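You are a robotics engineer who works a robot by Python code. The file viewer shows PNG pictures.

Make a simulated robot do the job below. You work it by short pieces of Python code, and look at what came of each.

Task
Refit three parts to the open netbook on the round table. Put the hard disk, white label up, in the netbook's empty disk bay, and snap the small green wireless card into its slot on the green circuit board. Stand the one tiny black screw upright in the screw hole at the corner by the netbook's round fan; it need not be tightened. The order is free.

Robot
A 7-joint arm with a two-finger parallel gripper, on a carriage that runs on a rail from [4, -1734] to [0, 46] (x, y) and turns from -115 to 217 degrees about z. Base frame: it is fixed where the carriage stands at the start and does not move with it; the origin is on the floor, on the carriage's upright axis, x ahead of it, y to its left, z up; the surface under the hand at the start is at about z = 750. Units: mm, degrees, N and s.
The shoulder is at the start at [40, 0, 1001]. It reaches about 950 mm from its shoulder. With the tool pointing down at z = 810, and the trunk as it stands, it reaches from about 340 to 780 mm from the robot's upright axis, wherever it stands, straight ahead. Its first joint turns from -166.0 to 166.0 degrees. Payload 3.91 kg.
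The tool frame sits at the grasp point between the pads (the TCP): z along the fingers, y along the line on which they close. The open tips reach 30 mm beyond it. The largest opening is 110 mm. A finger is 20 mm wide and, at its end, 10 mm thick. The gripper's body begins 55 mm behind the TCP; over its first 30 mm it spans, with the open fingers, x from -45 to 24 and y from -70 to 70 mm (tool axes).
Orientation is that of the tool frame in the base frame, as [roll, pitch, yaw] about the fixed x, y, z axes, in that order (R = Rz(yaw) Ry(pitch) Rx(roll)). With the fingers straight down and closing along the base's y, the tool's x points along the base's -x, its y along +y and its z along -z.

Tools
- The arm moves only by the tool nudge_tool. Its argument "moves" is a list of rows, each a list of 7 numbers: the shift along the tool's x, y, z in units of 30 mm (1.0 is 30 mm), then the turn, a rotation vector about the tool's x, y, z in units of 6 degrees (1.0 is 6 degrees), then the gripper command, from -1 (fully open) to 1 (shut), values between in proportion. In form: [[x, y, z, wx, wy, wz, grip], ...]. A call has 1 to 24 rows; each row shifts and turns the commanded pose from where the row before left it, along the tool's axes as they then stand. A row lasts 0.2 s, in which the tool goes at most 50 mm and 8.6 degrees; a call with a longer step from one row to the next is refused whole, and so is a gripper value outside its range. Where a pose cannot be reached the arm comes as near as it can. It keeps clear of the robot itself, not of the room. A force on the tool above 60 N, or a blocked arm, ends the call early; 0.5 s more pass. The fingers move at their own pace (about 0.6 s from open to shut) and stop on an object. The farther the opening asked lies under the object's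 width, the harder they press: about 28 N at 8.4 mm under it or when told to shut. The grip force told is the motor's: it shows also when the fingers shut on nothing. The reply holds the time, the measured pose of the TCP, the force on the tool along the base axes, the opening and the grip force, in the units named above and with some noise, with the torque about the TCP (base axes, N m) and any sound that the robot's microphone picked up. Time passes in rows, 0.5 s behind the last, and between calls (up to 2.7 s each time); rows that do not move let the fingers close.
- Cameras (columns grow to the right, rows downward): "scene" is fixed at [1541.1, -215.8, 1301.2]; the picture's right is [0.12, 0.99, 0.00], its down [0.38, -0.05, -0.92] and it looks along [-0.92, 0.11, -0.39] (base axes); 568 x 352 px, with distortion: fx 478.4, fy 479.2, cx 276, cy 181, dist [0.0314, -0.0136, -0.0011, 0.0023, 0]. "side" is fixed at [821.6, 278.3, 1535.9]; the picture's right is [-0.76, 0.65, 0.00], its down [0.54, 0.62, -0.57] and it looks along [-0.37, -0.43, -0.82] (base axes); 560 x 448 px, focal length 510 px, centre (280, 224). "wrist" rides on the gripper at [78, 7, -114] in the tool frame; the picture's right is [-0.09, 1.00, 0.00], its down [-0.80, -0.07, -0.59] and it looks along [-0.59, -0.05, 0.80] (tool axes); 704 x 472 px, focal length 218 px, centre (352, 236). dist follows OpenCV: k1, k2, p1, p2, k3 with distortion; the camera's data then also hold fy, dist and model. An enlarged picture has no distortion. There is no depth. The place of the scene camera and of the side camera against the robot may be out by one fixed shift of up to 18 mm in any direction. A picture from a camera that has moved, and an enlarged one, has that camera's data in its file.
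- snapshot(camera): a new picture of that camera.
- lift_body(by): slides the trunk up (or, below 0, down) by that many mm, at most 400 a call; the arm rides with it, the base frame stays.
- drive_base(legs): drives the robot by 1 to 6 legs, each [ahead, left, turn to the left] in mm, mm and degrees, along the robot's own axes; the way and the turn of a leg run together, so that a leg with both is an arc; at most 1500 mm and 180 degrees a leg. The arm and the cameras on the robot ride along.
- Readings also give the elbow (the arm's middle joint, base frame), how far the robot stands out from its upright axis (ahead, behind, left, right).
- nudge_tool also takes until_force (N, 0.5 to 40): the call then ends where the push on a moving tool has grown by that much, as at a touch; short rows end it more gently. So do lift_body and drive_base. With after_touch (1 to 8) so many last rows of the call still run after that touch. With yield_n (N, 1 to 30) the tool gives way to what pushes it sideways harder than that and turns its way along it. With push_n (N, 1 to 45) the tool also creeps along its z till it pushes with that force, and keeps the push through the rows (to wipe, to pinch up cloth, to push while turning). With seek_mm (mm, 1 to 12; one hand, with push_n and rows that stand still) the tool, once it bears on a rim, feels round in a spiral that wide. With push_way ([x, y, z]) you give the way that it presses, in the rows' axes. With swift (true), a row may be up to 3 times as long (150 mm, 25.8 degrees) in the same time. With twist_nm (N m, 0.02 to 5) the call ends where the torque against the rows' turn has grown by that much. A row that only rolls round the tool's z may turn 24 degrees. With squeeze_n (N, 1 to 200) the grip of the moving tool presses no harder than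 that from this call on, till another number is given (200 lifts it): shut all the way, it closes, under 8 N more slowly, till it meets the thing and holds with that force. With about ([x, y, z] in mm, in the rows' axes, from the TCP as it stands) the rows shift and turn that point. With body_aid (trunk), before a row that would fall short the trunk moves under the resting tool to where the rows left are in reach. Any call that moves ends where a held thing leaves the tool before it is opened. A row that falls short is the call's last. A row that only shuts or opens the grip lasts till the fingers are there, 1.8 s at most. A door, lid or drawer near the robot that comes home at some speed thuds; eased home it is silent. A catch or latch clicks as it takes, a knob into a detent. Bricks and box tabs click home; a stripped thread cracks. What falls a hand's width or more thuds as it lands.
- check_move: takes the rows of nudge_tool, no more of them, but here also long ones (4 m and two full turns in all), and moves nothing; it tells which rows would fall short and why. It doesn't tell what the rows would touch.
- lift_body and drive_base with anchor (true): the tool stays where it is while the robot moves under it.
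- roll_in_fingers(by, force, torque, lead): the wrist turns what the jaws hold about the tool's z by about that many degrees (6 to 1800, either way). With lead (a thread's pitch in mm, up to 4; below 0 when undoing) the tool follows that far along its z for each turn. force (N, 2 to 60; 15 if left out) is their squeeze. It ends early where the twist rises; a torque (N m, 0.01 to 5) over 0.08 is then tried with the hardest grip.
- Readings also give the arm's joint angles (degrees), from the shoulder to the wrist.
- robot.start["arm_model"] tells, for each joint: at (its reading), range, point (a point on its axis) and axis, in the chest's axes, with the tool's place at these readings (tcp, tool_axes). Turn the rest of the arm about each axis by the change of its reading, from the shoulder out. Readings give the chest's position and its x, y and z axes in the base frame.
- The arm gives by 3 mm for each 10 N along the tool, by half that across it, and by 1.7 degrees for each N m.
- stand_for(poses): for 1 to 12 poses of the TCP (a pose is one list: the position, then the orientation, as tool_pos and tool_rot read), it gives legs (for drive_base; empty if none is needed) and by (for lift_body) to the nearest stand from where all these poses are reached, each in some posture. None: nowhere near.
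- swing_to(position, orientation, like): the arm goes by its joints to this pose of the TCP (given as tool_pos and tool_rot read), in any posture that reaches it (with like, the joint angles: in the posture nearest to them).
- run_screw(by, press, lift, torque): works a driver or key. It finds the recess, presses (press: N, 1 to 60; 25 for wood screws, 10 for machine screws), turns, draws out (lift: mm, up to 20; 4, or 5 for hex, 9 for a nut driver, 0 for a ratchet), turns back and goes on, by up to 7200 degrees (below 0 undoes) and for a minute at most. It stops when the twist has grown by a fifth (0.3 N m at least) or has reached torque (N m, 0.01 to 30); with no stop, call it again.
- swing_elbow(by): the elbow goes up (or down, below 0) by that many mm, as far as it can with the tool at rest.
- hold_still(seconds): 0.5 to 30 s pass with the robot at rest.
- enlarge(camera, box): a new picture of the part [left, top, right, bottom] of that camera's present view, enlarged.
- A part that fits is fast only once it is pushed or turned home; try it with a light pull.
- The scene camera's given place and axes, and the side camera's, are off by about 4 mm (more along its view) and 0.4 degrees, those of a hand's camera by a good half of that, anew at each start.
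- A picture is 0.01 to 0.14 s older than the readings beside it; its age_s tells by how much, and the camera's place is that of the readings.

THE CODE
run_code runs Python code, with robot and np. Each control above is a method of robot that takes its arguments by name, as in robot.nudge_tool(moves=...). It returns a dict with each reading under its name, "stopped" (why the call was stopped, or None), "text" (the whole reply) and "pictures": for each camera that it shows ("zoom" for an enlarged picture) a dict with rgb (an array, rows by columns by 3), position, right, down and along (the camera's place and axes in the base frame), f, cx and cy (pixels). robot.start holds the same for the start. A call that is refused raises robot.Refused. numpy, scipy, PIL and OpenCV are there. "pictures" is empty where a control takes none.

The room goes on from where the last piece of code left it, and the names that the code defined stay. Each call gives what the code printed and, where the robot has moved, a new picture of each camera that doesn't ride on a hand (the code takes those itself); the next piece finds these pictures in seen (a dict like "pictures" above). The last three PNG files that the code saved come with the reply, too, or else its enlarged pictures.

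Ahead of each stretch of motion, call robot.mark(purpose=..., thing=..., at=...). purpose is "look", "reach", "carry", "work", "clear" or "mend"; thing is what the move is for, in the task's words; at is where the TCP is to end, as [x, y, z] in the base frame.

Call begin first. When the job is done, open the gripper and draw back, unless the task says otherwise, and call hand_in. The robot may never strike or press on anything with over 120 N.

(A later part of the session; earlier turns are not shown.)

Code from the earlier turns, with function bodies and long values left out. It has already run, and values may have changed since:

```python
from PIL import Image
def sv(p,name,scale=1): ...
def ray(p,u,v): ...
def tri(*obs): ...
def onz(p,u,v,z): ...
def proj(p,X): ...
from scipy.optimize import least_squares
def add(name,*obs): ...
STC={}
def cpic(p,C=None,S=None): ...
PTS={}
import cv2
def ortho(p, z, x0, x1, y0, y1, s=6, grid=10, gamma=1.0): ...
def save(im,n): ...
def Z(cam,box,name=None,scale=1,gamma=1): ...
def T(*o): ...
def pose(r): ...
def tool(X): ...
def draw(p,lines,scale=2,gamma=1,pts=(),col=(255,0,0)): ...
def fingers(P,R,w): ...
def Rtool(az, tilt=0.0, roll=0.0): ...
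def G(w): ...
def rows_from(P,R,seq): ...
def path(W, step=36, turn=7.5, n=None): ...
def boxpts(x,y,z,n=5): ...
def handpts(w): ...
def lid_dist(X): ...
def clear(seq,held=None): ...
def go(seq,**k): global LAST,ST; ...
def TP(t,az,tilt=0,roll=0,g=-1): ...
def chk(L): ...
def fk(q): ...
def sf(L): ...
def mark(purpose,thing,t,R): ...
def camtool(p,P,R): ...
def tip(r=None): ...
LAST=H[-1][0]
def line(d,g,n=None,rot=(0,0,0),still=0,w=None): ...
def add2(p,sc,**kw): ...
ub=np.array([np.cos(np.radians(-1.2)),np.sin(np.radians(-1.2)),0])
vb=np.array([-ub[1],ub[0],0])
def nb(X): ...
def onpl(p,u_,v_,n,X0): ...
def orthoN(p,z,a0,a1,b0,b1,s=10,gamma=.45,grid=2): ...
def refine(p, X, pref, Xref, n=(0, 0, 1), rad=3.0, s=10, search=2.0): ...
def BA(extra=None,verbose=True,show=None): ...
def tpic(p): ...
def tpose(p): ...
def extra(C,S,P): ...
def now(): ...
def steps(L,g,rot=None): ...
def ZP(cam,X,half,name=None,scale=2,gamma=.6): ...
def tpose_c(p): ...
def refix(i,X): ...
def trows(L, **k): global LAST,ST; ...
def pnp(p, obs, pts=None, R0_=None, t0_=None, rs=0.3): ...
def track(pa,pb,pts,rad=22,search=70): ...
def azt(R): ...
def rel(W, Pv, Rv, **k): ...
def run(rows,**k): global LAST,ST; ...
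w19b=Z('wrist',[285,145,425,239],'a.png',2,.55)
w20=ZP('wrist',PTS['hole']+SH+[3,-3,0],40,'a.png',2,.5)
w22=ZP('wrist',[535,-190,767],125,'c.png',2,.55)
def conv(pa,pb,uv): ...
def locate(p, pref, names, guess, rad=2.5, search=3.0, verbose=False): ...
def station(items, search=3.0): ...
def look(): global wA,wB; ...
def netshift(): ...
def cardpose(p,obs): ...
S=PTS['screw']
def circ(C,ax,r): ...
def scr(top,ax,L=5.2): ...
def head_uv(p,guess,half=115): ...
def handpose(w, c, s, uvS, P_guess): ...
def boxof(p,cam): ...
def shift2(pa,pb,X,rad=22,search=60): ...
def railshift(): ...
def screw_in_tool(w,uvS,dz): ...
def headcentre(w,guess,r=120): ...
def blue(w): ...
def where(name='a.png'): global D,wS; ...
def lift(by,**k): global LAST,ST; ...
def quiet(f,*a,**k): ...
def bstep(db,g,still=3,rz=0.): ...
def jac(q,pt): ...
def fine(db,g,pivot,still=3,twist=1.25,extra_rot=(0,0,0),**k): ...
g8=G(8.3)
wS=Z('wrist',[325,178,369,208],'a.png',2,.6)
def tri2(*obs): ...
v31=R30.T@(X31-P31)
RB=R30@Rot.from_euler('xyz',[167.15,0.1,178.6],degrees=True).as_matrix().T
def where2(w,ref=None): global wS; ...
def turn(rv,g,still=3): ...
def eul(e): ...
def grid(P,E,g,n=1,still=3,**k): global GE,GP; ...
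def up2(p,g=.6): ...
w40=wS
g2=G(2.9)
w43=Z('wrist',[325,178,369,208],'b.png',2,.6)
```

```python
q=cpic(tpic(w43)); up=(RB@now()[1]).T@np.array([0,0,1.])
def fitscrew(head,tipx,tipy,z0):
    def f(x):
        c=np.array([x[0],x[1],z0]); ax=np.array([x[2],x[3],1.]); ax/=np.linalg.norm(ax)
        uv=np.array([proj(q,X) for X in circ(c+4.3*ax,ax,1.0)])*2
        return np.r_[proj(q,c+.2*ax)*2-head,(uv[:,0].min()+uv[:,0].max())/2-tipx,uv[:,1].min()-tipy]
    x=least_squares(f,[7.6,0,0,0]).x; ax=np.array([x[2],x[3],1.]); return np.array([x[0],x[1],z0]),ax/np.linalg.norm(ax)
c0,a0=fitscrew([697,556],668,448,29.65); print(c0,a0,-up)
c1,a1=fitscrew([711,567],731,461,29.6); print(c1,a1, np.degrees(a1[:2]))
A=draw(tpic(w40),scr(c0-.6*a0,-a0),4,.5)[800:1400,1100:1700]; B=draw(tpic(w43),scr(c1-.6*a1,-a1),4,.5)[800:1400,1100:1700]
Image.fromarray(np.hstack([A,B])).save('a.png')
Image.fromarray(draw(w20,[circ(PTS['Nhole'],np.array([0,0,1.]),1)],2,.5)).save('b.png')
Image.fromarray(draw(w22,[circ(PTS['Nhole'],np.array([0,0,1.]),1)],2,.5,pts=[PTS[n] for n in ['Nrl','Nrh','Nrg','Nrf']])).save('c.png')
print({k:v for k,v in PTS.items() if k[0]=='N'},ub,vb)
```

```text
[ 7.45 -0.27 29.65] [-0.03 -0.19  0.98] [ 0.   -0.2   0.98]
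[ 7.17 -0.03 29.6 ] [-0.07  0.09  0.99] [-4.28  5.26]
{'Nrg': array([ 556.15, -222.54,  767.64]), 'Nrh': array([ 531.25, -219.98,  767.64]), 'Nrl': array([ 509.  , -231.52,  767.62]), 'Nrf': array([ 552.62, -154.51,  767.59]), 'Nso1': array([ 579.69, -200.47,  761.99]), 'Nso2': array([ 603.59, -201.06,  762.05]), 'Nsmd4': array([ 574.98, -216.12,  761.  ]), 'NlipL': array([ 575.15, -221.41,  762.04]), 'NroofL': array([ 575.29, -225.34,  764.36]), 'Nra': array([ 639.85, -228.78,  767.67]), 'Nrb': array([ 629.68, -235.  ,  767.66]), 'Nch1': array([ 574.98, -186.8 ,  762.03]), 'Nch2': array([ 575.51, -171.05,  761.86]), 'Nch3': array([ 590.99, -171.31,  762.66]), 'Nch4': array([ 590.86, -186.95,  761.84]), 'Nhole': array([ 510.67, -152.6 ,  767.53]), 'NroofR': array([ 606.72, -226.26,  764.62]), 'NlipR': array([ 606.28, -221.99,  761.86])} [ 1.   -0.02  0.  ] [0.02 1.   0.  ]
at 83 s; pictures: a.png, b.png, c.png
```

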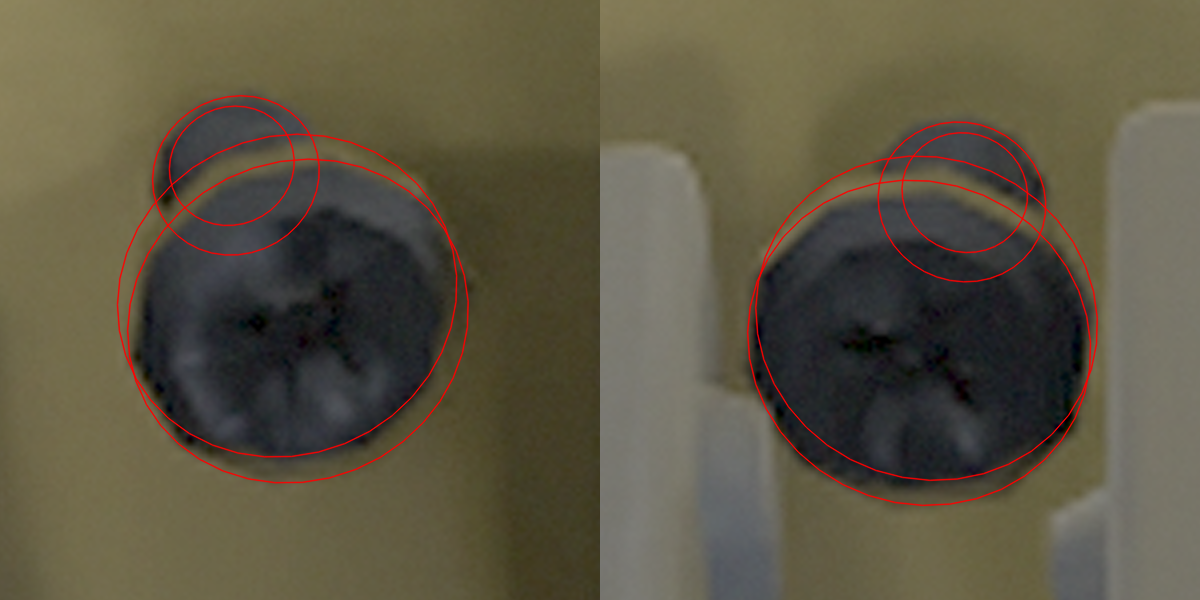

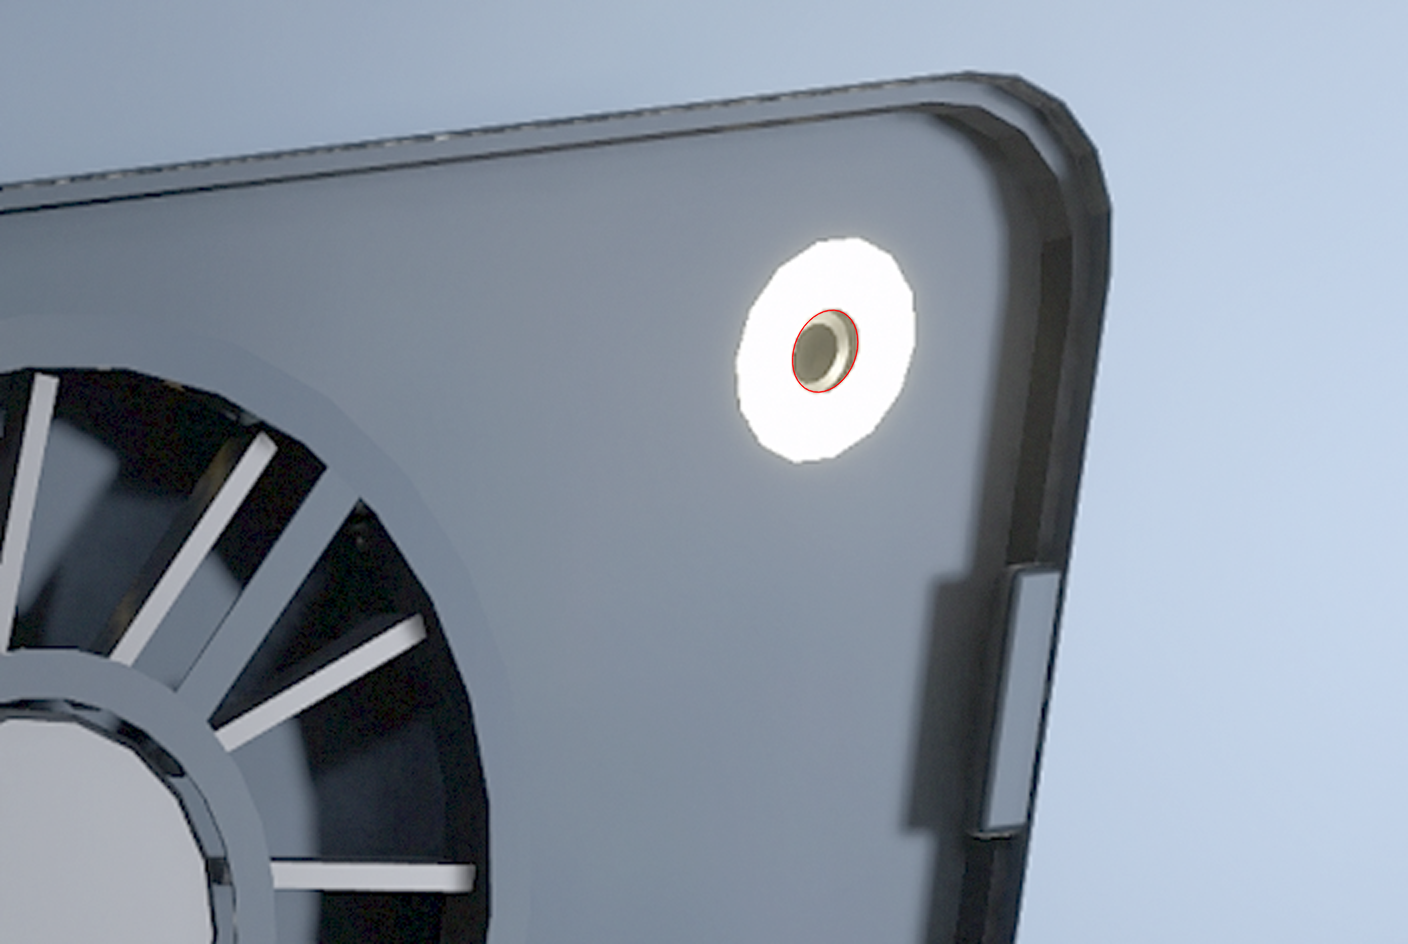

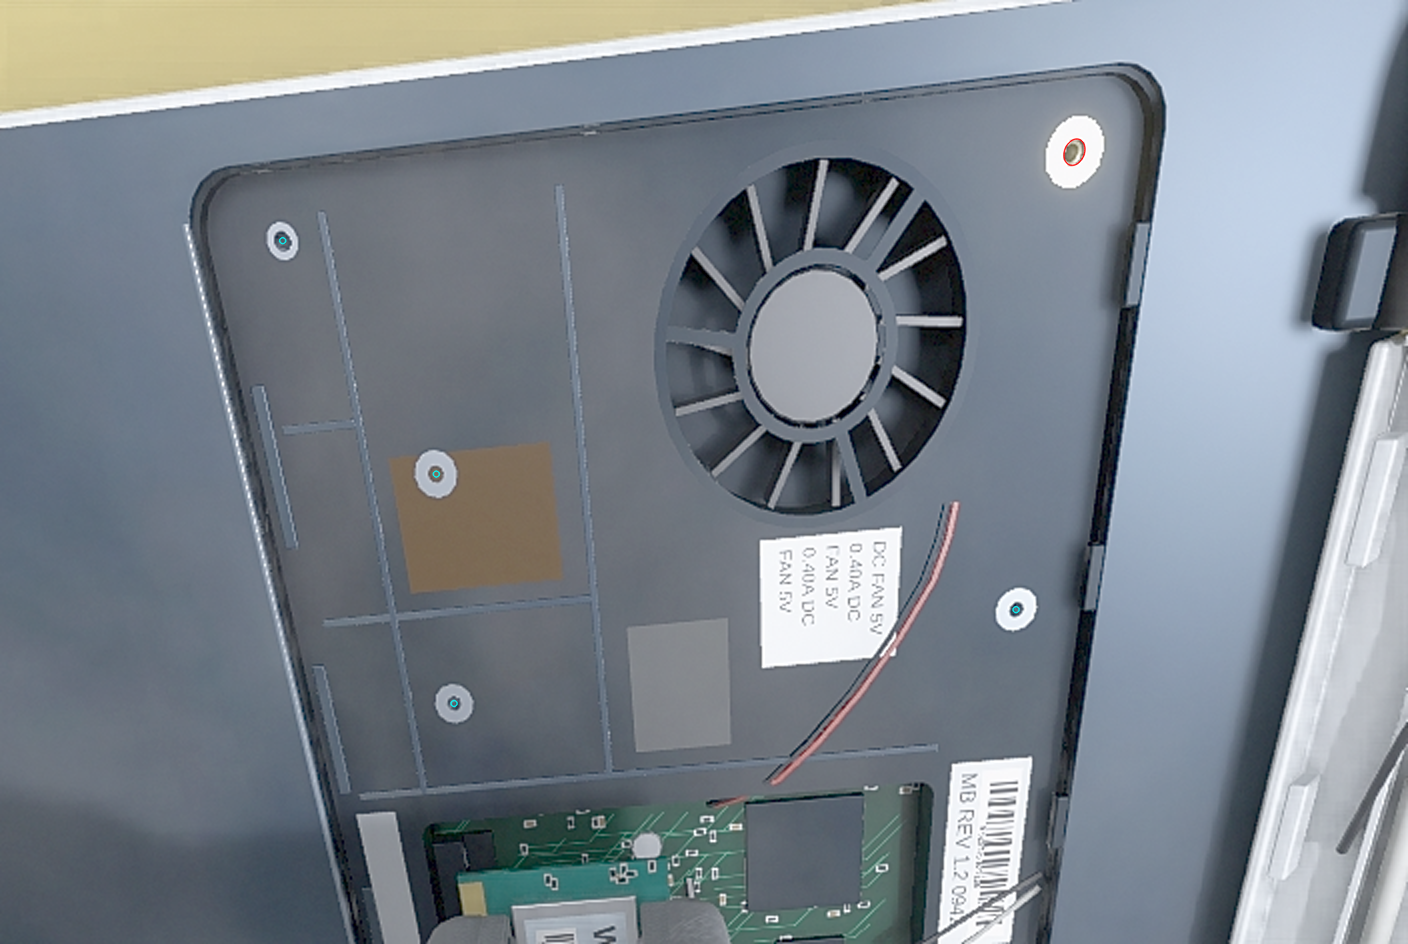

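```python
a1=np.array([-.045,.08,1]); a1/=np.linalg.norm(a1)
T1=np.array([6.95,.37,34.15]); H=PTS['Nhole']
def at_hole(az,tilt,roll,h,d=(0,0)):
    R=Rtool(az,tilt,roll); P=H+[d[0],d[1],h]-R@T1; return [*(P+30*R[:,2]),az,tilt,roll,g2]
P,R=now(); R=RB@R; t=P+30*R[:,2]
W=[g2,[t[0]+2,t[1]+2,772,174,0,-10.5,g2],[478,-245,792,156,0,-6,g2],[503,-180,793,105,0,7.5,g2],at_hole(90,.3,11.2,12),at_hole(88.8,.3,11.5,5)]
seq,rows=rel(W,P,R,step=14,turn=6); print(len(rows),clear(seq)); print(np.array([p+30*r[:,2] for p,r,g in seq]))
print(robot.check_move(moves=rows)['text'])
print({k:v for k,v in list(STC.items())[-8:]})
```

```text
18 [134. 132. 127. 119. 111. 103.  95.  87.  80.  73.  66.  59.  52.  46.  38.  30.  25.  24.]
[[ 466.77 -267.12  763.4 ]
 [ 468.76 -264.72  774.45]
 [ 471.93 -258.74  783.65]
 [ 475.07 -251.75  789.59]
 [ 478.12 -244.73  792.01]
 [ 481.03 -237.87  792.25]
 [ 483.84 -230.9   792.45]
 [ 486.59 -223.82  792.61]
 [ 489.29 -216.65  792.74]
 [ 491.98 -209.39  792.84]
 [ 494.69 -202.05  792.92]
 [ 497.43 -194.64  792.96]
 [ 500.24 -187.17  792.99]
 [ 503.14 -179.65  793.  ]
 [ 506.53 -171.06  791.68]
 [ 509.91 -162.54  788.11]
 [ 511.1  -159.53  781.49]
 [ 510.99 -159.54  776.7 ]]
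every row is in reach
{8: array([ 0.23, -0.22,  0.24,  0.11,  0.1 ,  0.03]), 18: array([-0.39, -0.04, -0.22,  0.01,  0.01, -0.08]), 19: array([ 0.48, -0.01, -1.  ,  0.02, -0.02,  0.02]), 20: array([ 0.17, -0.29,  0.36,  0.02, -0.  , -0.08]), 21: array([-0.08, -0.58,  0.3 ,  0.  , -0.02, -0.01]), 22: array([ 0.68, -0.34, -0.48, -0.02, -0.01,  0.09]), 23: array([-0.39,  0.39, -0.59,  0.  ,  0.  ,  0.06]), 24: array([ 0.41, -0.5 ,  0.12, -0.04, -0.04, -0.03])}
at 83 s; pictures: scene, side
```

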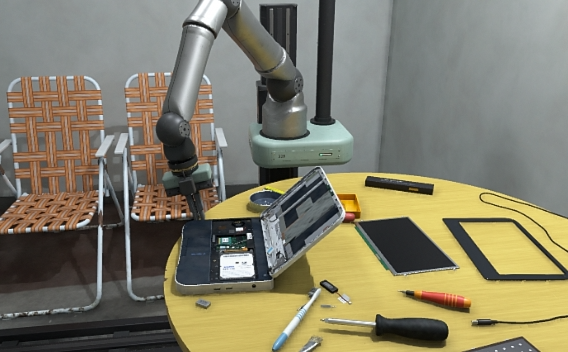

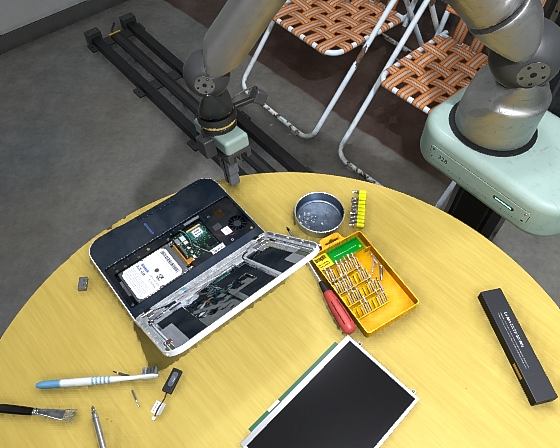

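```python
X=handpts(3)@R.T+P
a44=np.radians(44); lidp=[np.array([x,5+u*np.cos(a44)-0.0236*(x-635),901+u*np.sin(a44)]) for x,u in[(499,1),(771,1),(771,-185),(499,-185),(499,1)]]
def edges(bx,by,bz):
    import itertools
    V=[np.array(v,float) for v in itertools.product(bx,by,bz)]
    return [np.array([a,b]) for i,a in enumerate(V) for b in V[i+1:] if (a!=b).sum()==1]
E=[e@R.T+P for e in edges((70,118),(-12,28),(-155,-103))+edges((-24,24),(-58,58),(-105,-55))]+[lidp]
c=ZP('scene',[480,-180,860],110); s=ZP('side',[470,-180,860],120)
Image.fromarray(draw(c,E,2,.8)).save('a.png'); Image.fromarray(draw(s,E,2,.8)).save('b.png')
```

```text
at 83 s; pictures: a.png, b.png
```

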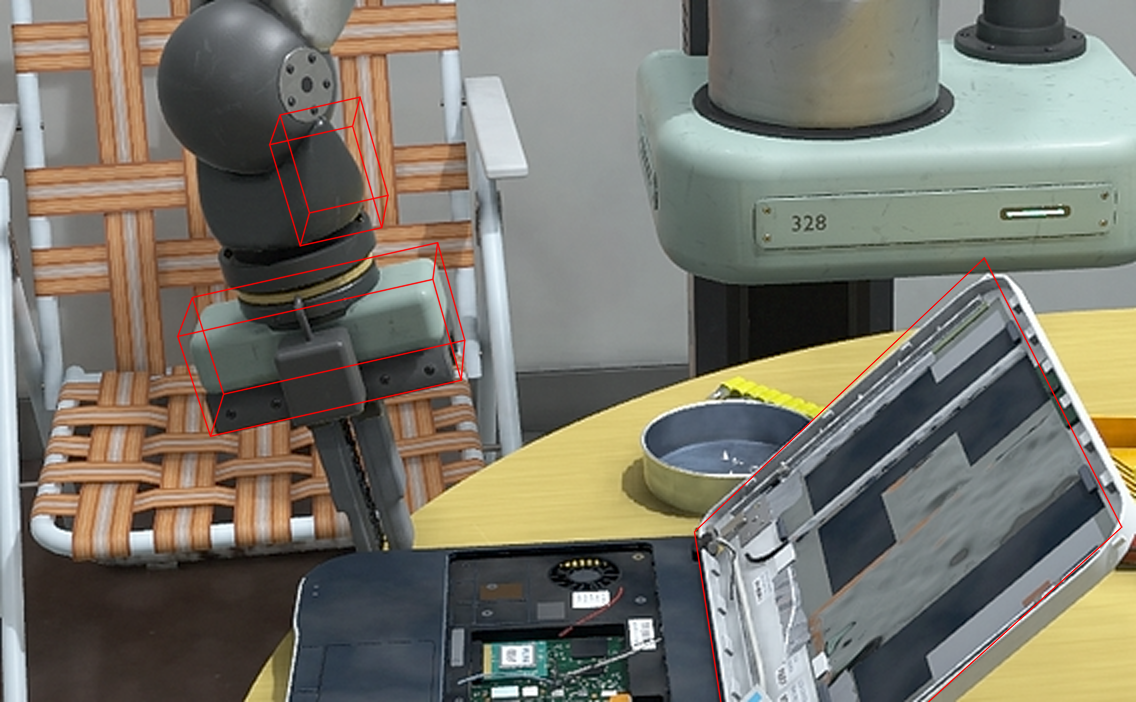

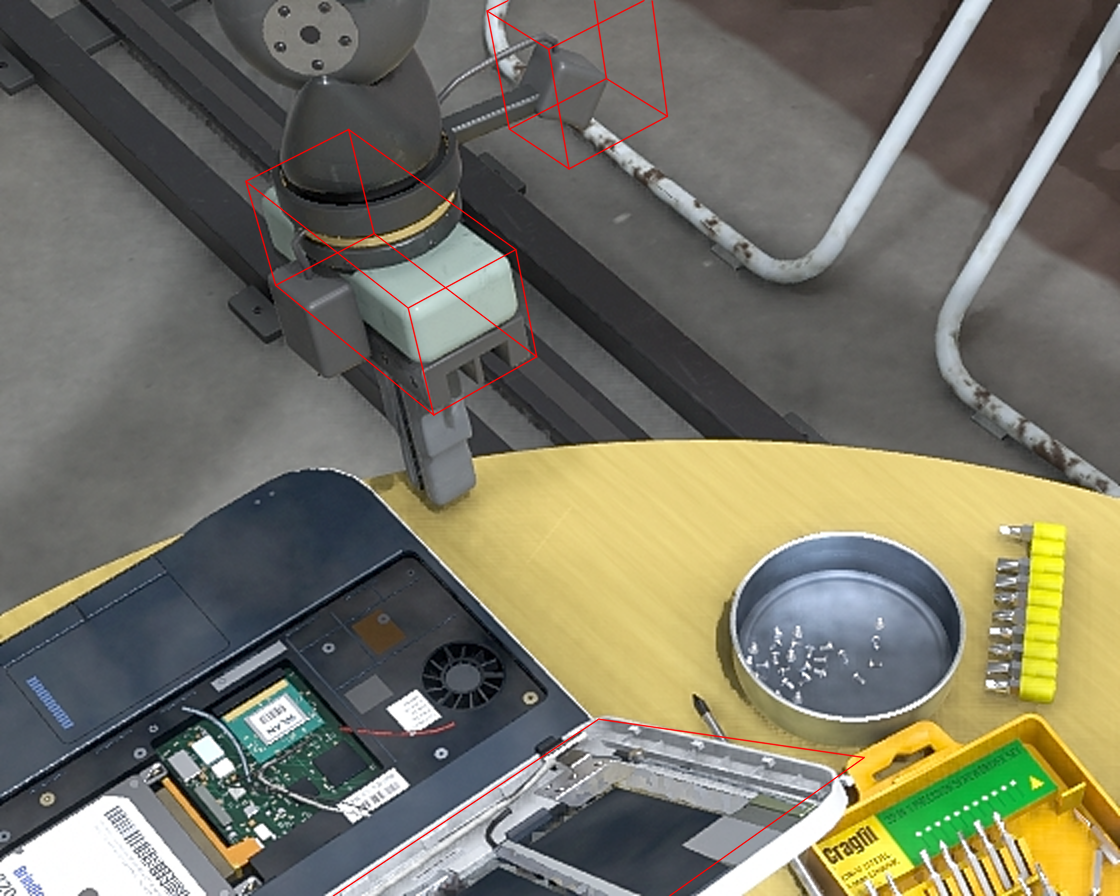

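```python
e=at_hole(88.8,.3,11.5,-.4); mark('carry','black screw',e[:3],Rtool(88.8,.3,11.5))
run(rows+[[0,0,0,0,0,0,g2]]*2)
w44=Z('wrist',[325,172,369,202],'a.png',2,.55)
w44b=Z('wrist',[250,130,470,278],'b.png',2,.55)
s44=ZP('side',H+[0,-3,5],14,'c.png')
```

```text
clock: 87.1
tool_pos: [515.5, -160.6, 806.4]
tool_rot: [-168.7, 0.1, 88.4]
wrist_force: [0.4, -0.4, -0.7]
mean force: [0.28, -0.44, -0.38]
wrist_torque: [0.0, 0.02, 0.0]
grip_width: 3.0
grasp_force: 3.0
tip [ 509.62 -160.49  776.98]
at 87 s; pictures: scene, side, a.png, b.png, c.png
```

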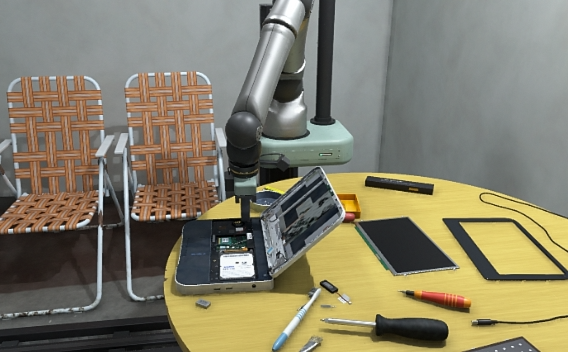

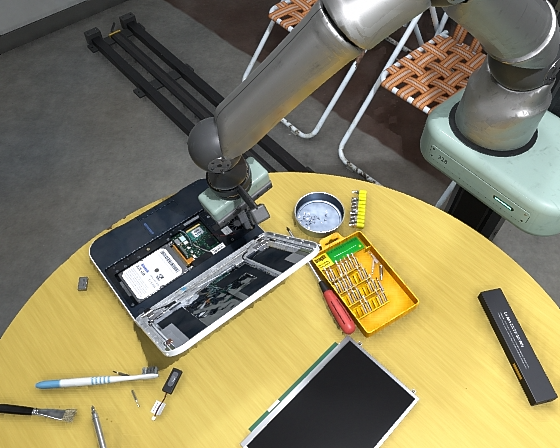

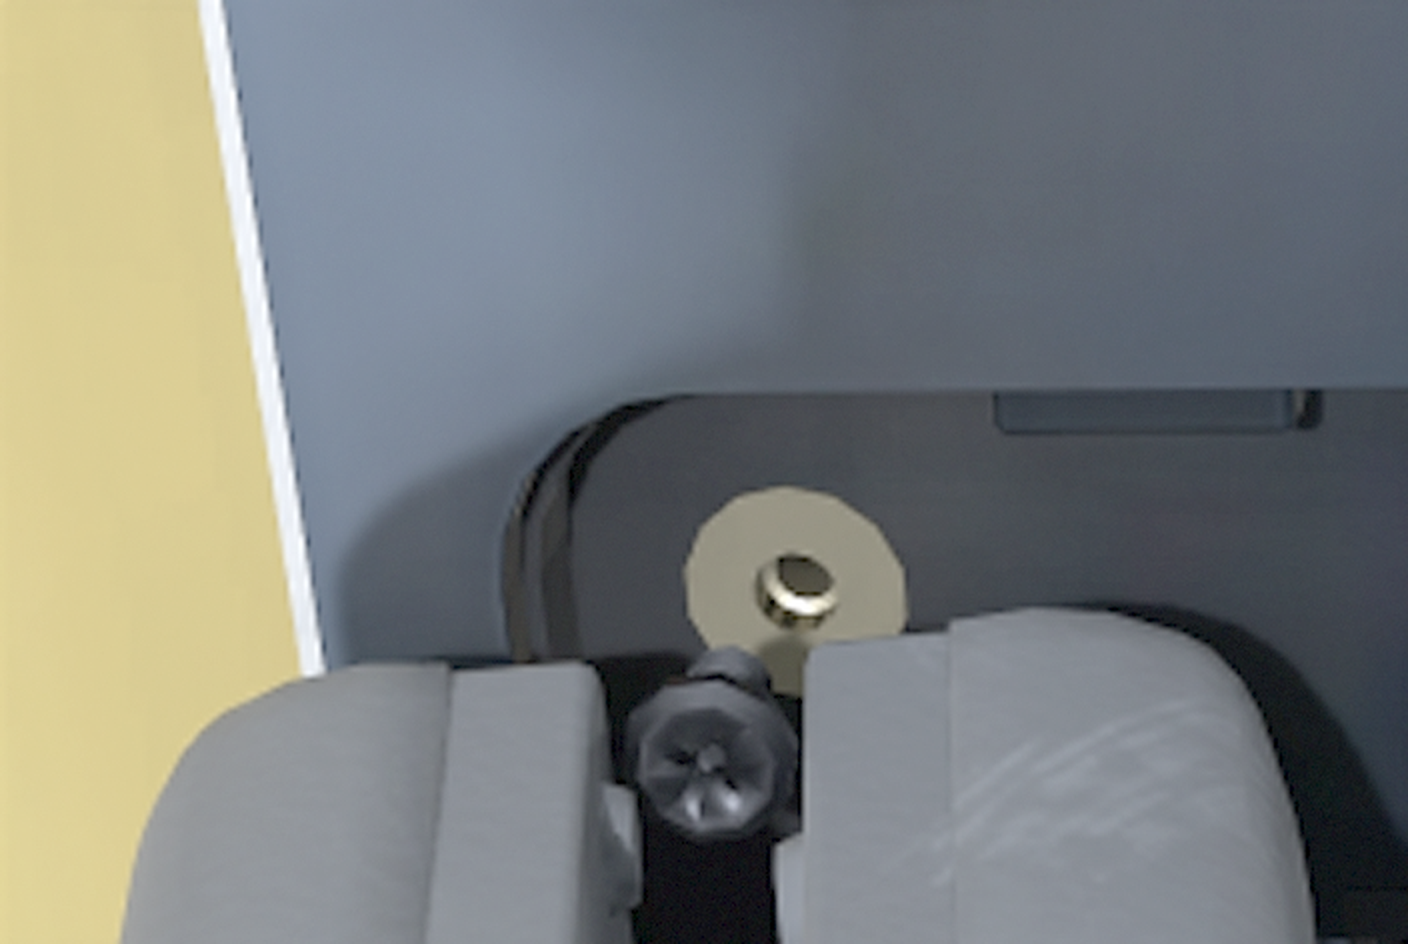

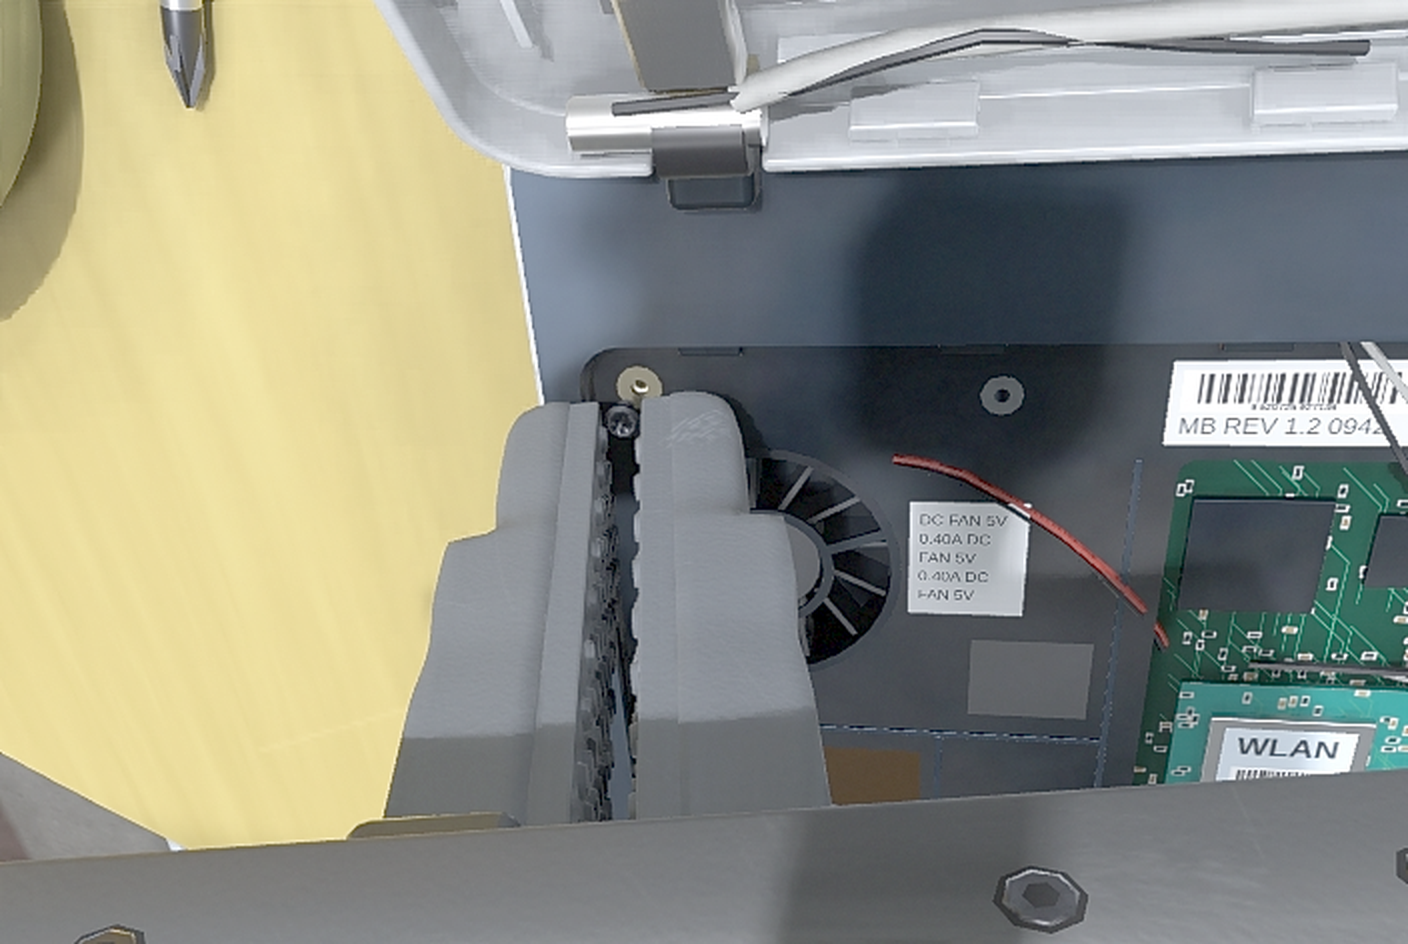

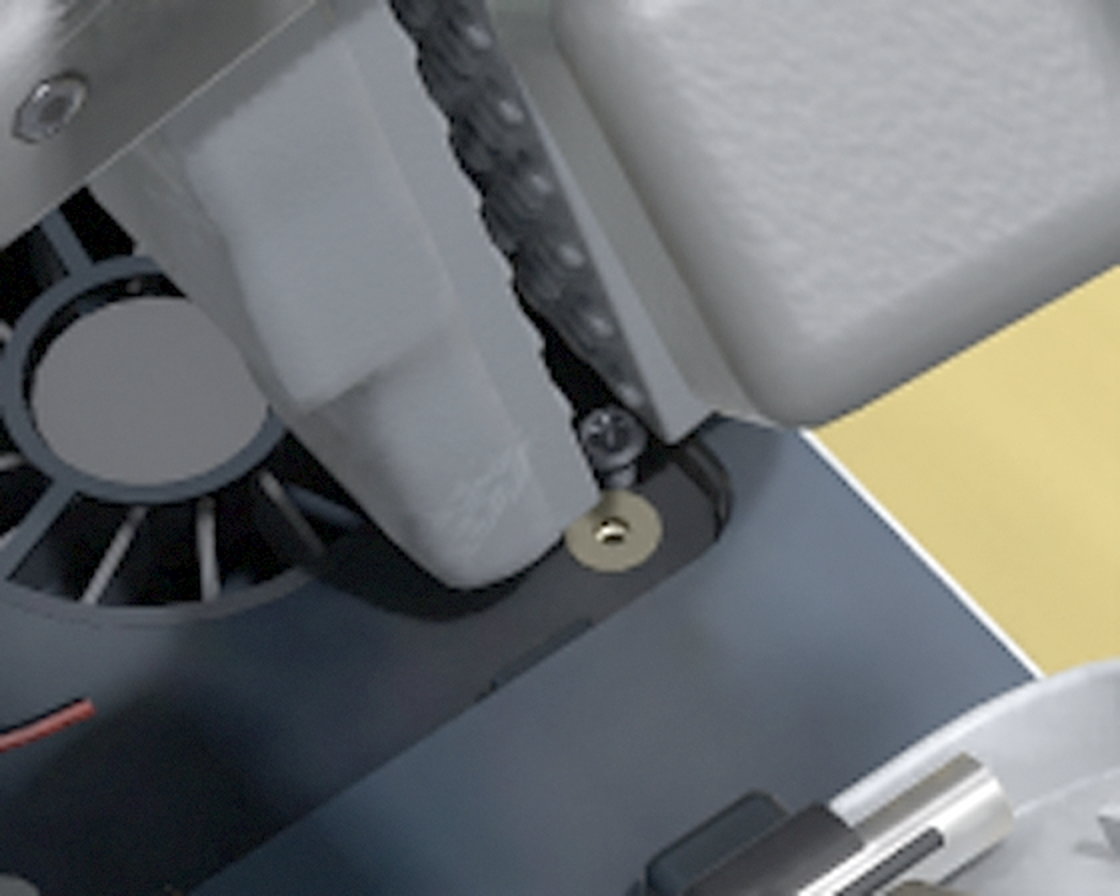

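```python
for n in ['Nhole','Nrf','Nch1','Nch2','Nch3','Nch4']:
    for ref in [w22,w19b]:
        try: print(n,refine(w44b,PTS[n],ref,PTS[n],rad=3.2,s=25,search=3))
        except Exception as e: print(n,e)
w44c=ZP('wrist',PTS['Nrf'],22)
def ringfit(p,X,r0,sector=(0,360),it=3):
    q=cpic(p); g=p['rgb'].astype(np.float32)[:,:,:2].mean(2)**.6; C=np.array(X,float); r=r0
    for k,span in enumerate([1.3,.5,.35,.3]):
        an=np.radians(np.linspace(*sector,90)); rr=r+np.linspace(-span,span,61)
        Xs_=C+np.stack([np.outer(np.cos(an),rr),np.outer(np.sin(an),rr),np.zeros((90,61))],-1); D=Xs_-q['position']; w=D@q['along']
        v=cv2.remap(g,(q['cx']+q['f']*(D@q['right'])/w-.5).astype(np.float32),(q['cy']+q['f']*(D@q['down'])/w-.5).astype(np.float32),cv2.INTER_CUBIC)
        dv=-np.gradient(cv2.GaussianBlur(v,(7,1),0),axis=1); j=dv.argmax(1); E=Xs_[np.arange(90),j,:2]
        s=least_squares(lambda x:np.r_[np.linalg.norm(E-x[:2],axis=1)-x[2]],[*C[:2],r],loss='cauchy',f_scale=.06); C[:2]=s.x[:2]; r=s.x[2]
    return C,r,np.mean(abs(s.fun)<.08)
print(ringfit(w44,onz(cpic(w44),797/2,586/2,H[2]) if False else H,2.7,(-20,215)),ringfit(w44c,PTS['Nrf'],2.3))
print(ringfit(w20,H,2.7),ringfit(w22,H,2.7),ringfit(w22,PTS['Nrf'],2.3))
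```

```text
Nhole (array([319.59, 194.02]), array([-0.12,  0.48,  0.  ]), 0.41)
Nhole (array([309.87, 207.43]), array([-3., -3.,  0.]), 1.0)
Nrf (array([501.12, 197.95]), array([0.36, 0.4 , 0.  ]), 0.98)
Nrf (array([491.68, 187.61]), array([-1.8,  3. ,  0. ]), 0.09)
Nch1 (array([589.51, 302.27]), array([0.84, 0.64, 0.  ]), 0.72)
Nch1 (array([589.36, 302.14]), array([0.8 , 0.68, 0.  ]), 0.65)
Nch2 (array([595.09, 248.62]), array([0.04, 0.36, 0.  ]), 0.52)
Nch2 (array([594.93, 248.48]), array([0. , 0.4, 0. ]), 0.51)
Nch3 (array([670.78, 247.31]), array([1.16, 1.32, 0.  ]), 0.86)
Nch3 (array([670.81, 247.16]), array([1.16, 1.36, 0.  ]), 0.82)
Nch4 (array([657.43, 303.11]), array([1.  , 0.64, 0.  ]), 0.74)
Nch4 (array([657.23, 303.25]), array([0.96, 0.6 , 0.  ]), 0.76)
(array([ 510.6 , -152.15,  767.53]), np.float64(2.752409686808305), np.float64(1.0)) (array([ 552.99, -154.12,  767.59]), np.float64(2.352242390936191), np.float64(0.9777777777777777))
(array([ 510.66, -152.59,  767.53]), np.float64(2.7214481317840535), np.float64(1.0)) (array([ 510.67, -152.59,  767.53]), np.float64(2.758123283205202), np.float64(0.9333333333333333)) (array([ 552.61, -154.5 ,  767.59]), np.float64(2.3638683302841454), np.float64(0.9777777777777777))
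at 87 s; pictures: 505_zoom.png
```

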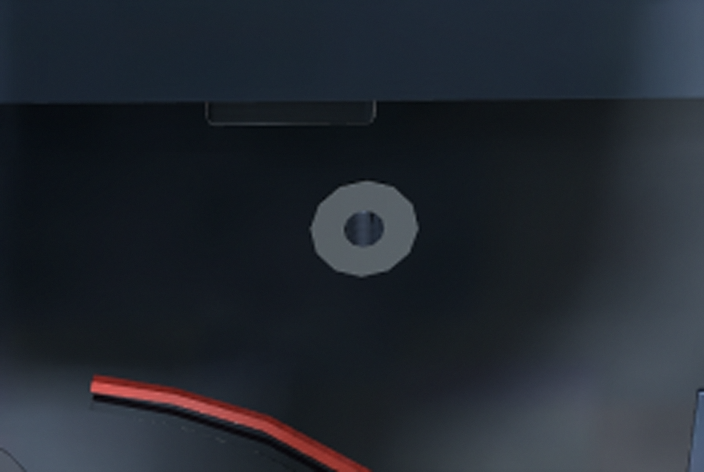

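```python
def solve(pH,pF,sector=(-20,215),wz=1.):
    st=pH['st']; STC.pop(st,None)
    Ch,r,fr=ringfit(pH,H+DH,2.75,sector); Cf,r2,fr2=ringfit(pF,PTS['Nrf']+DH,2.35)
    uh,uf=proj(cpic(pH),Ch),proj(cpic(pF),Cf)
    f=lambda x:np.r_[(proj(cpic(pH,None,{st:x}),H)-uh)/.3,(proj(cpic(pF,None,{st:x}),PTS['Nrf'])-uf)/.3*wz,x/[2,2,2,.07,.07,.12]]
    STC[st]=least_squares(f,np.zeros(6)).x; P,R=tpose_c(pH)
    print('rings',round(r,2),round(fr,2),round(r2,2),round(fr2,2),'corr',STC[st],'tip-hole',P+R@T1-H,azt(R)); return P,R
DH=np.array([0,.4,0])
P,R=solve(w44,w44c)
c=ZP('scene',H+[0,-5,14],17); s=ZP('side',H+[0,-3,5],9)
def fing(P,R,w=3): return [e@R.T+P for e in edges((-10,10),(w/2,w/2+10),(1,30.9))]
sh=np.array([.1,.37,0])
Image.fromarray(draw(c,fing(P+sh,R)+[circ(PTS[n]+sh,np.array([0,0,1.]),2.4) for n in['Nrf','Nrl','Nrh','Nrg']],3,.5,pts=[P+sh+R@(v31+[0,-3.5,0])])).save('a.png')
Image.fromarray(draw(s,fing(P+sh,R)+[circ(H+sh,np.array([0,0,1.]),2.75)]+scr(P+sh+R@(T1-5.2*a1),-R@a1),2,.5,pts=[P+sh+R@(v31+[0,-3.5,0])])).save('b.png')
```

```text
rings 2.75 1.0 2.35 0.97 corr [-0.38 -1.12 -1.53 -0.    0.01  0.05] tip-hole [-0.78 -0.33  4.04] [88.53  0.16 11.28]
at 87 s; pictures: a.png, b.png
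```

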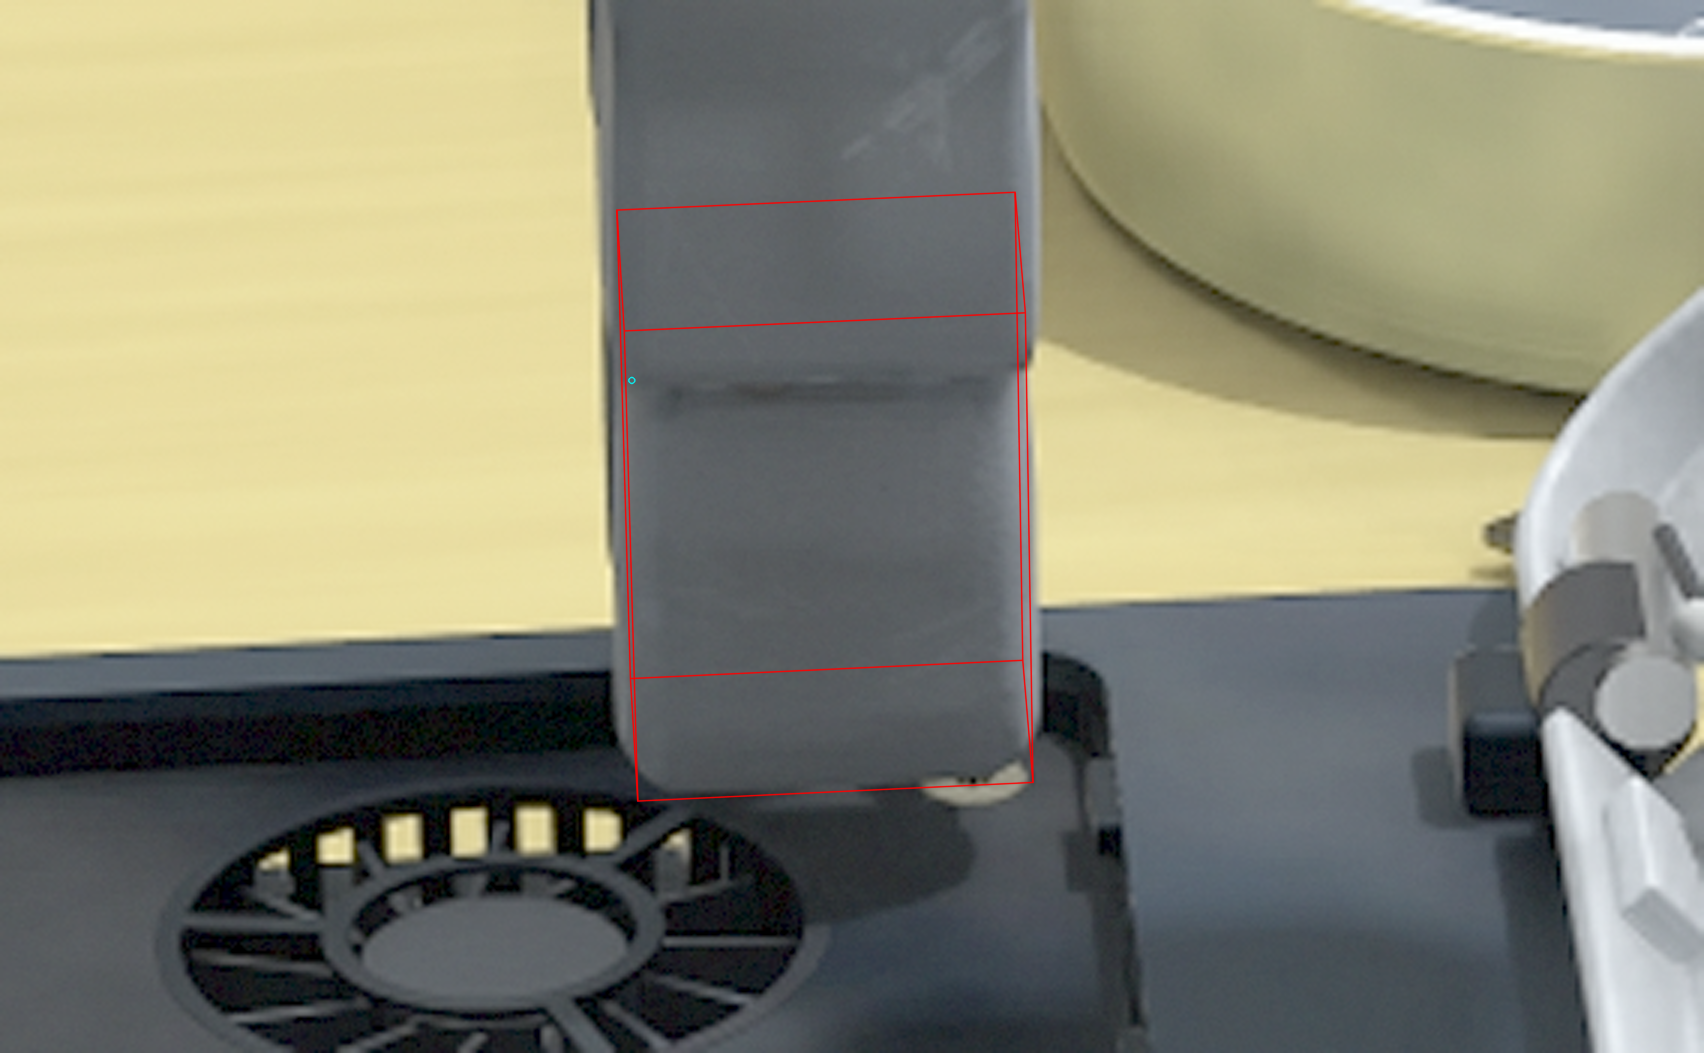

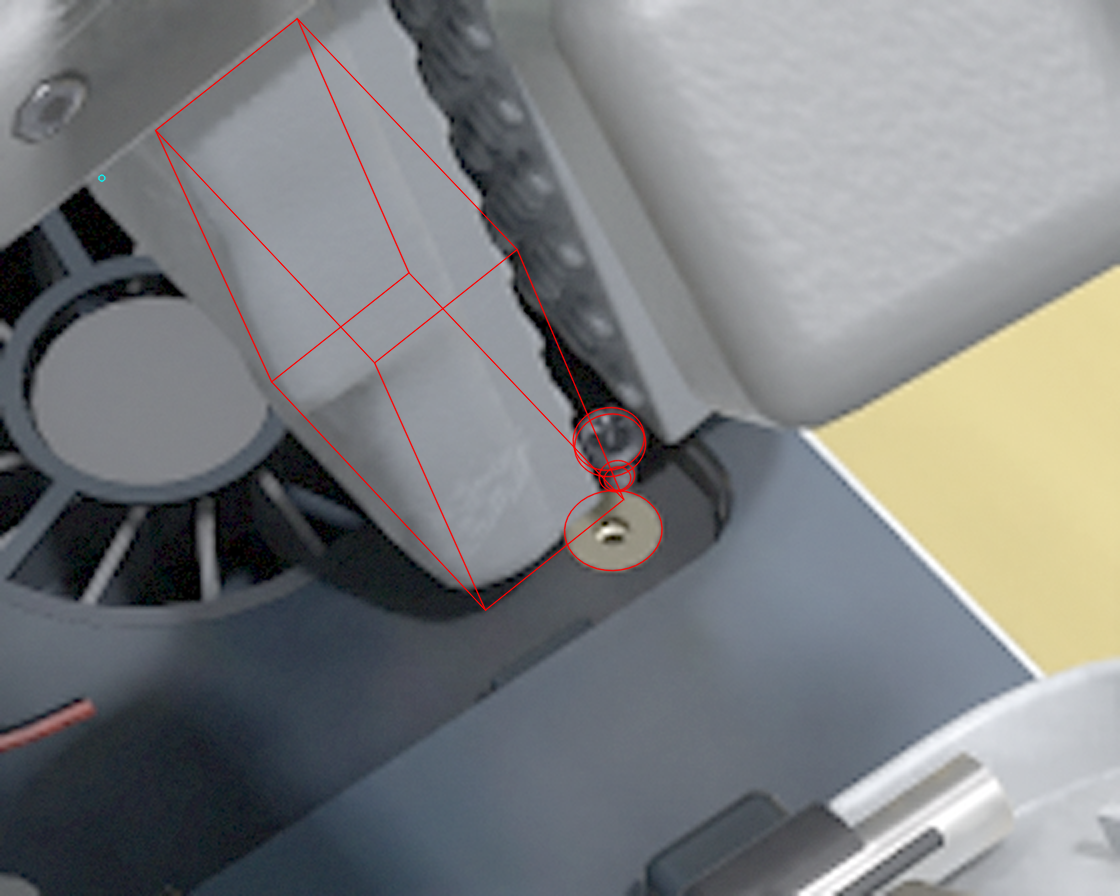

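```python
LOG=[]
def see():
    global wH,wF,P,R,sH
    wH=Z('wrist',[325,172,369,202],'a.png',2,.55); wF=ZP('wrist',PTS['Nrf'],22)
    P,R=solve(wH,wF,sector=(25,165)); sH=ZP('side',H+[0,0,2],7)
    Image.fromarray(draw(sH,[circ(H+sh,np.array([0,0,1.]),2.75)],2,.5)).save('b.png')
    print(LAST['stopped'],LAST['tool_pos'],LAST['tool_rot'],'F',LAST.get('mean force',LAST['wrist_force']),LAST['wrist_torque'],'w',LAST['grip_width'],LAST['grasp_force'],LAST['joint angles'],[l for l in LAST['text'].split('\n') if 'sound' in l or 'heard' in l]); print('P',P)
    LOG.append((P,R,LAST)); return P+R@T1-H
LOG.append((P,R,LAST)); print(P)
d=now()[1].T@np.array([.78,.33,-2.85])/2
quiet(trows,[(*d,0,0,0,g2)]*2+[(0,0,0,0,0,0,g2)]*2)
e=see()
```

```text
[ 516.03 -159.95  805.15]
rings 2.72 1.0 2.34 1.0 corr [ 1.16 -0.16 -0.47 -0.   -0.01 -0.05] tip-hole [-0.22 -0.56  0.54] [88.6   0.13 11.24]
None [516.7, -160.6, 802.3] [-168.7, 0.1, 88.5] F [-0.08, 0.2, -0.27] [0.0, -0.01, -0.01] w 3.0 3.2 [1.6, 44.2, -21.5, 98.3, 14.5, 51.5, 62.5] []
P [ 516.57 -160.18  801.65]
at 88 s; pictures: scene, side, a.png, b.png
```

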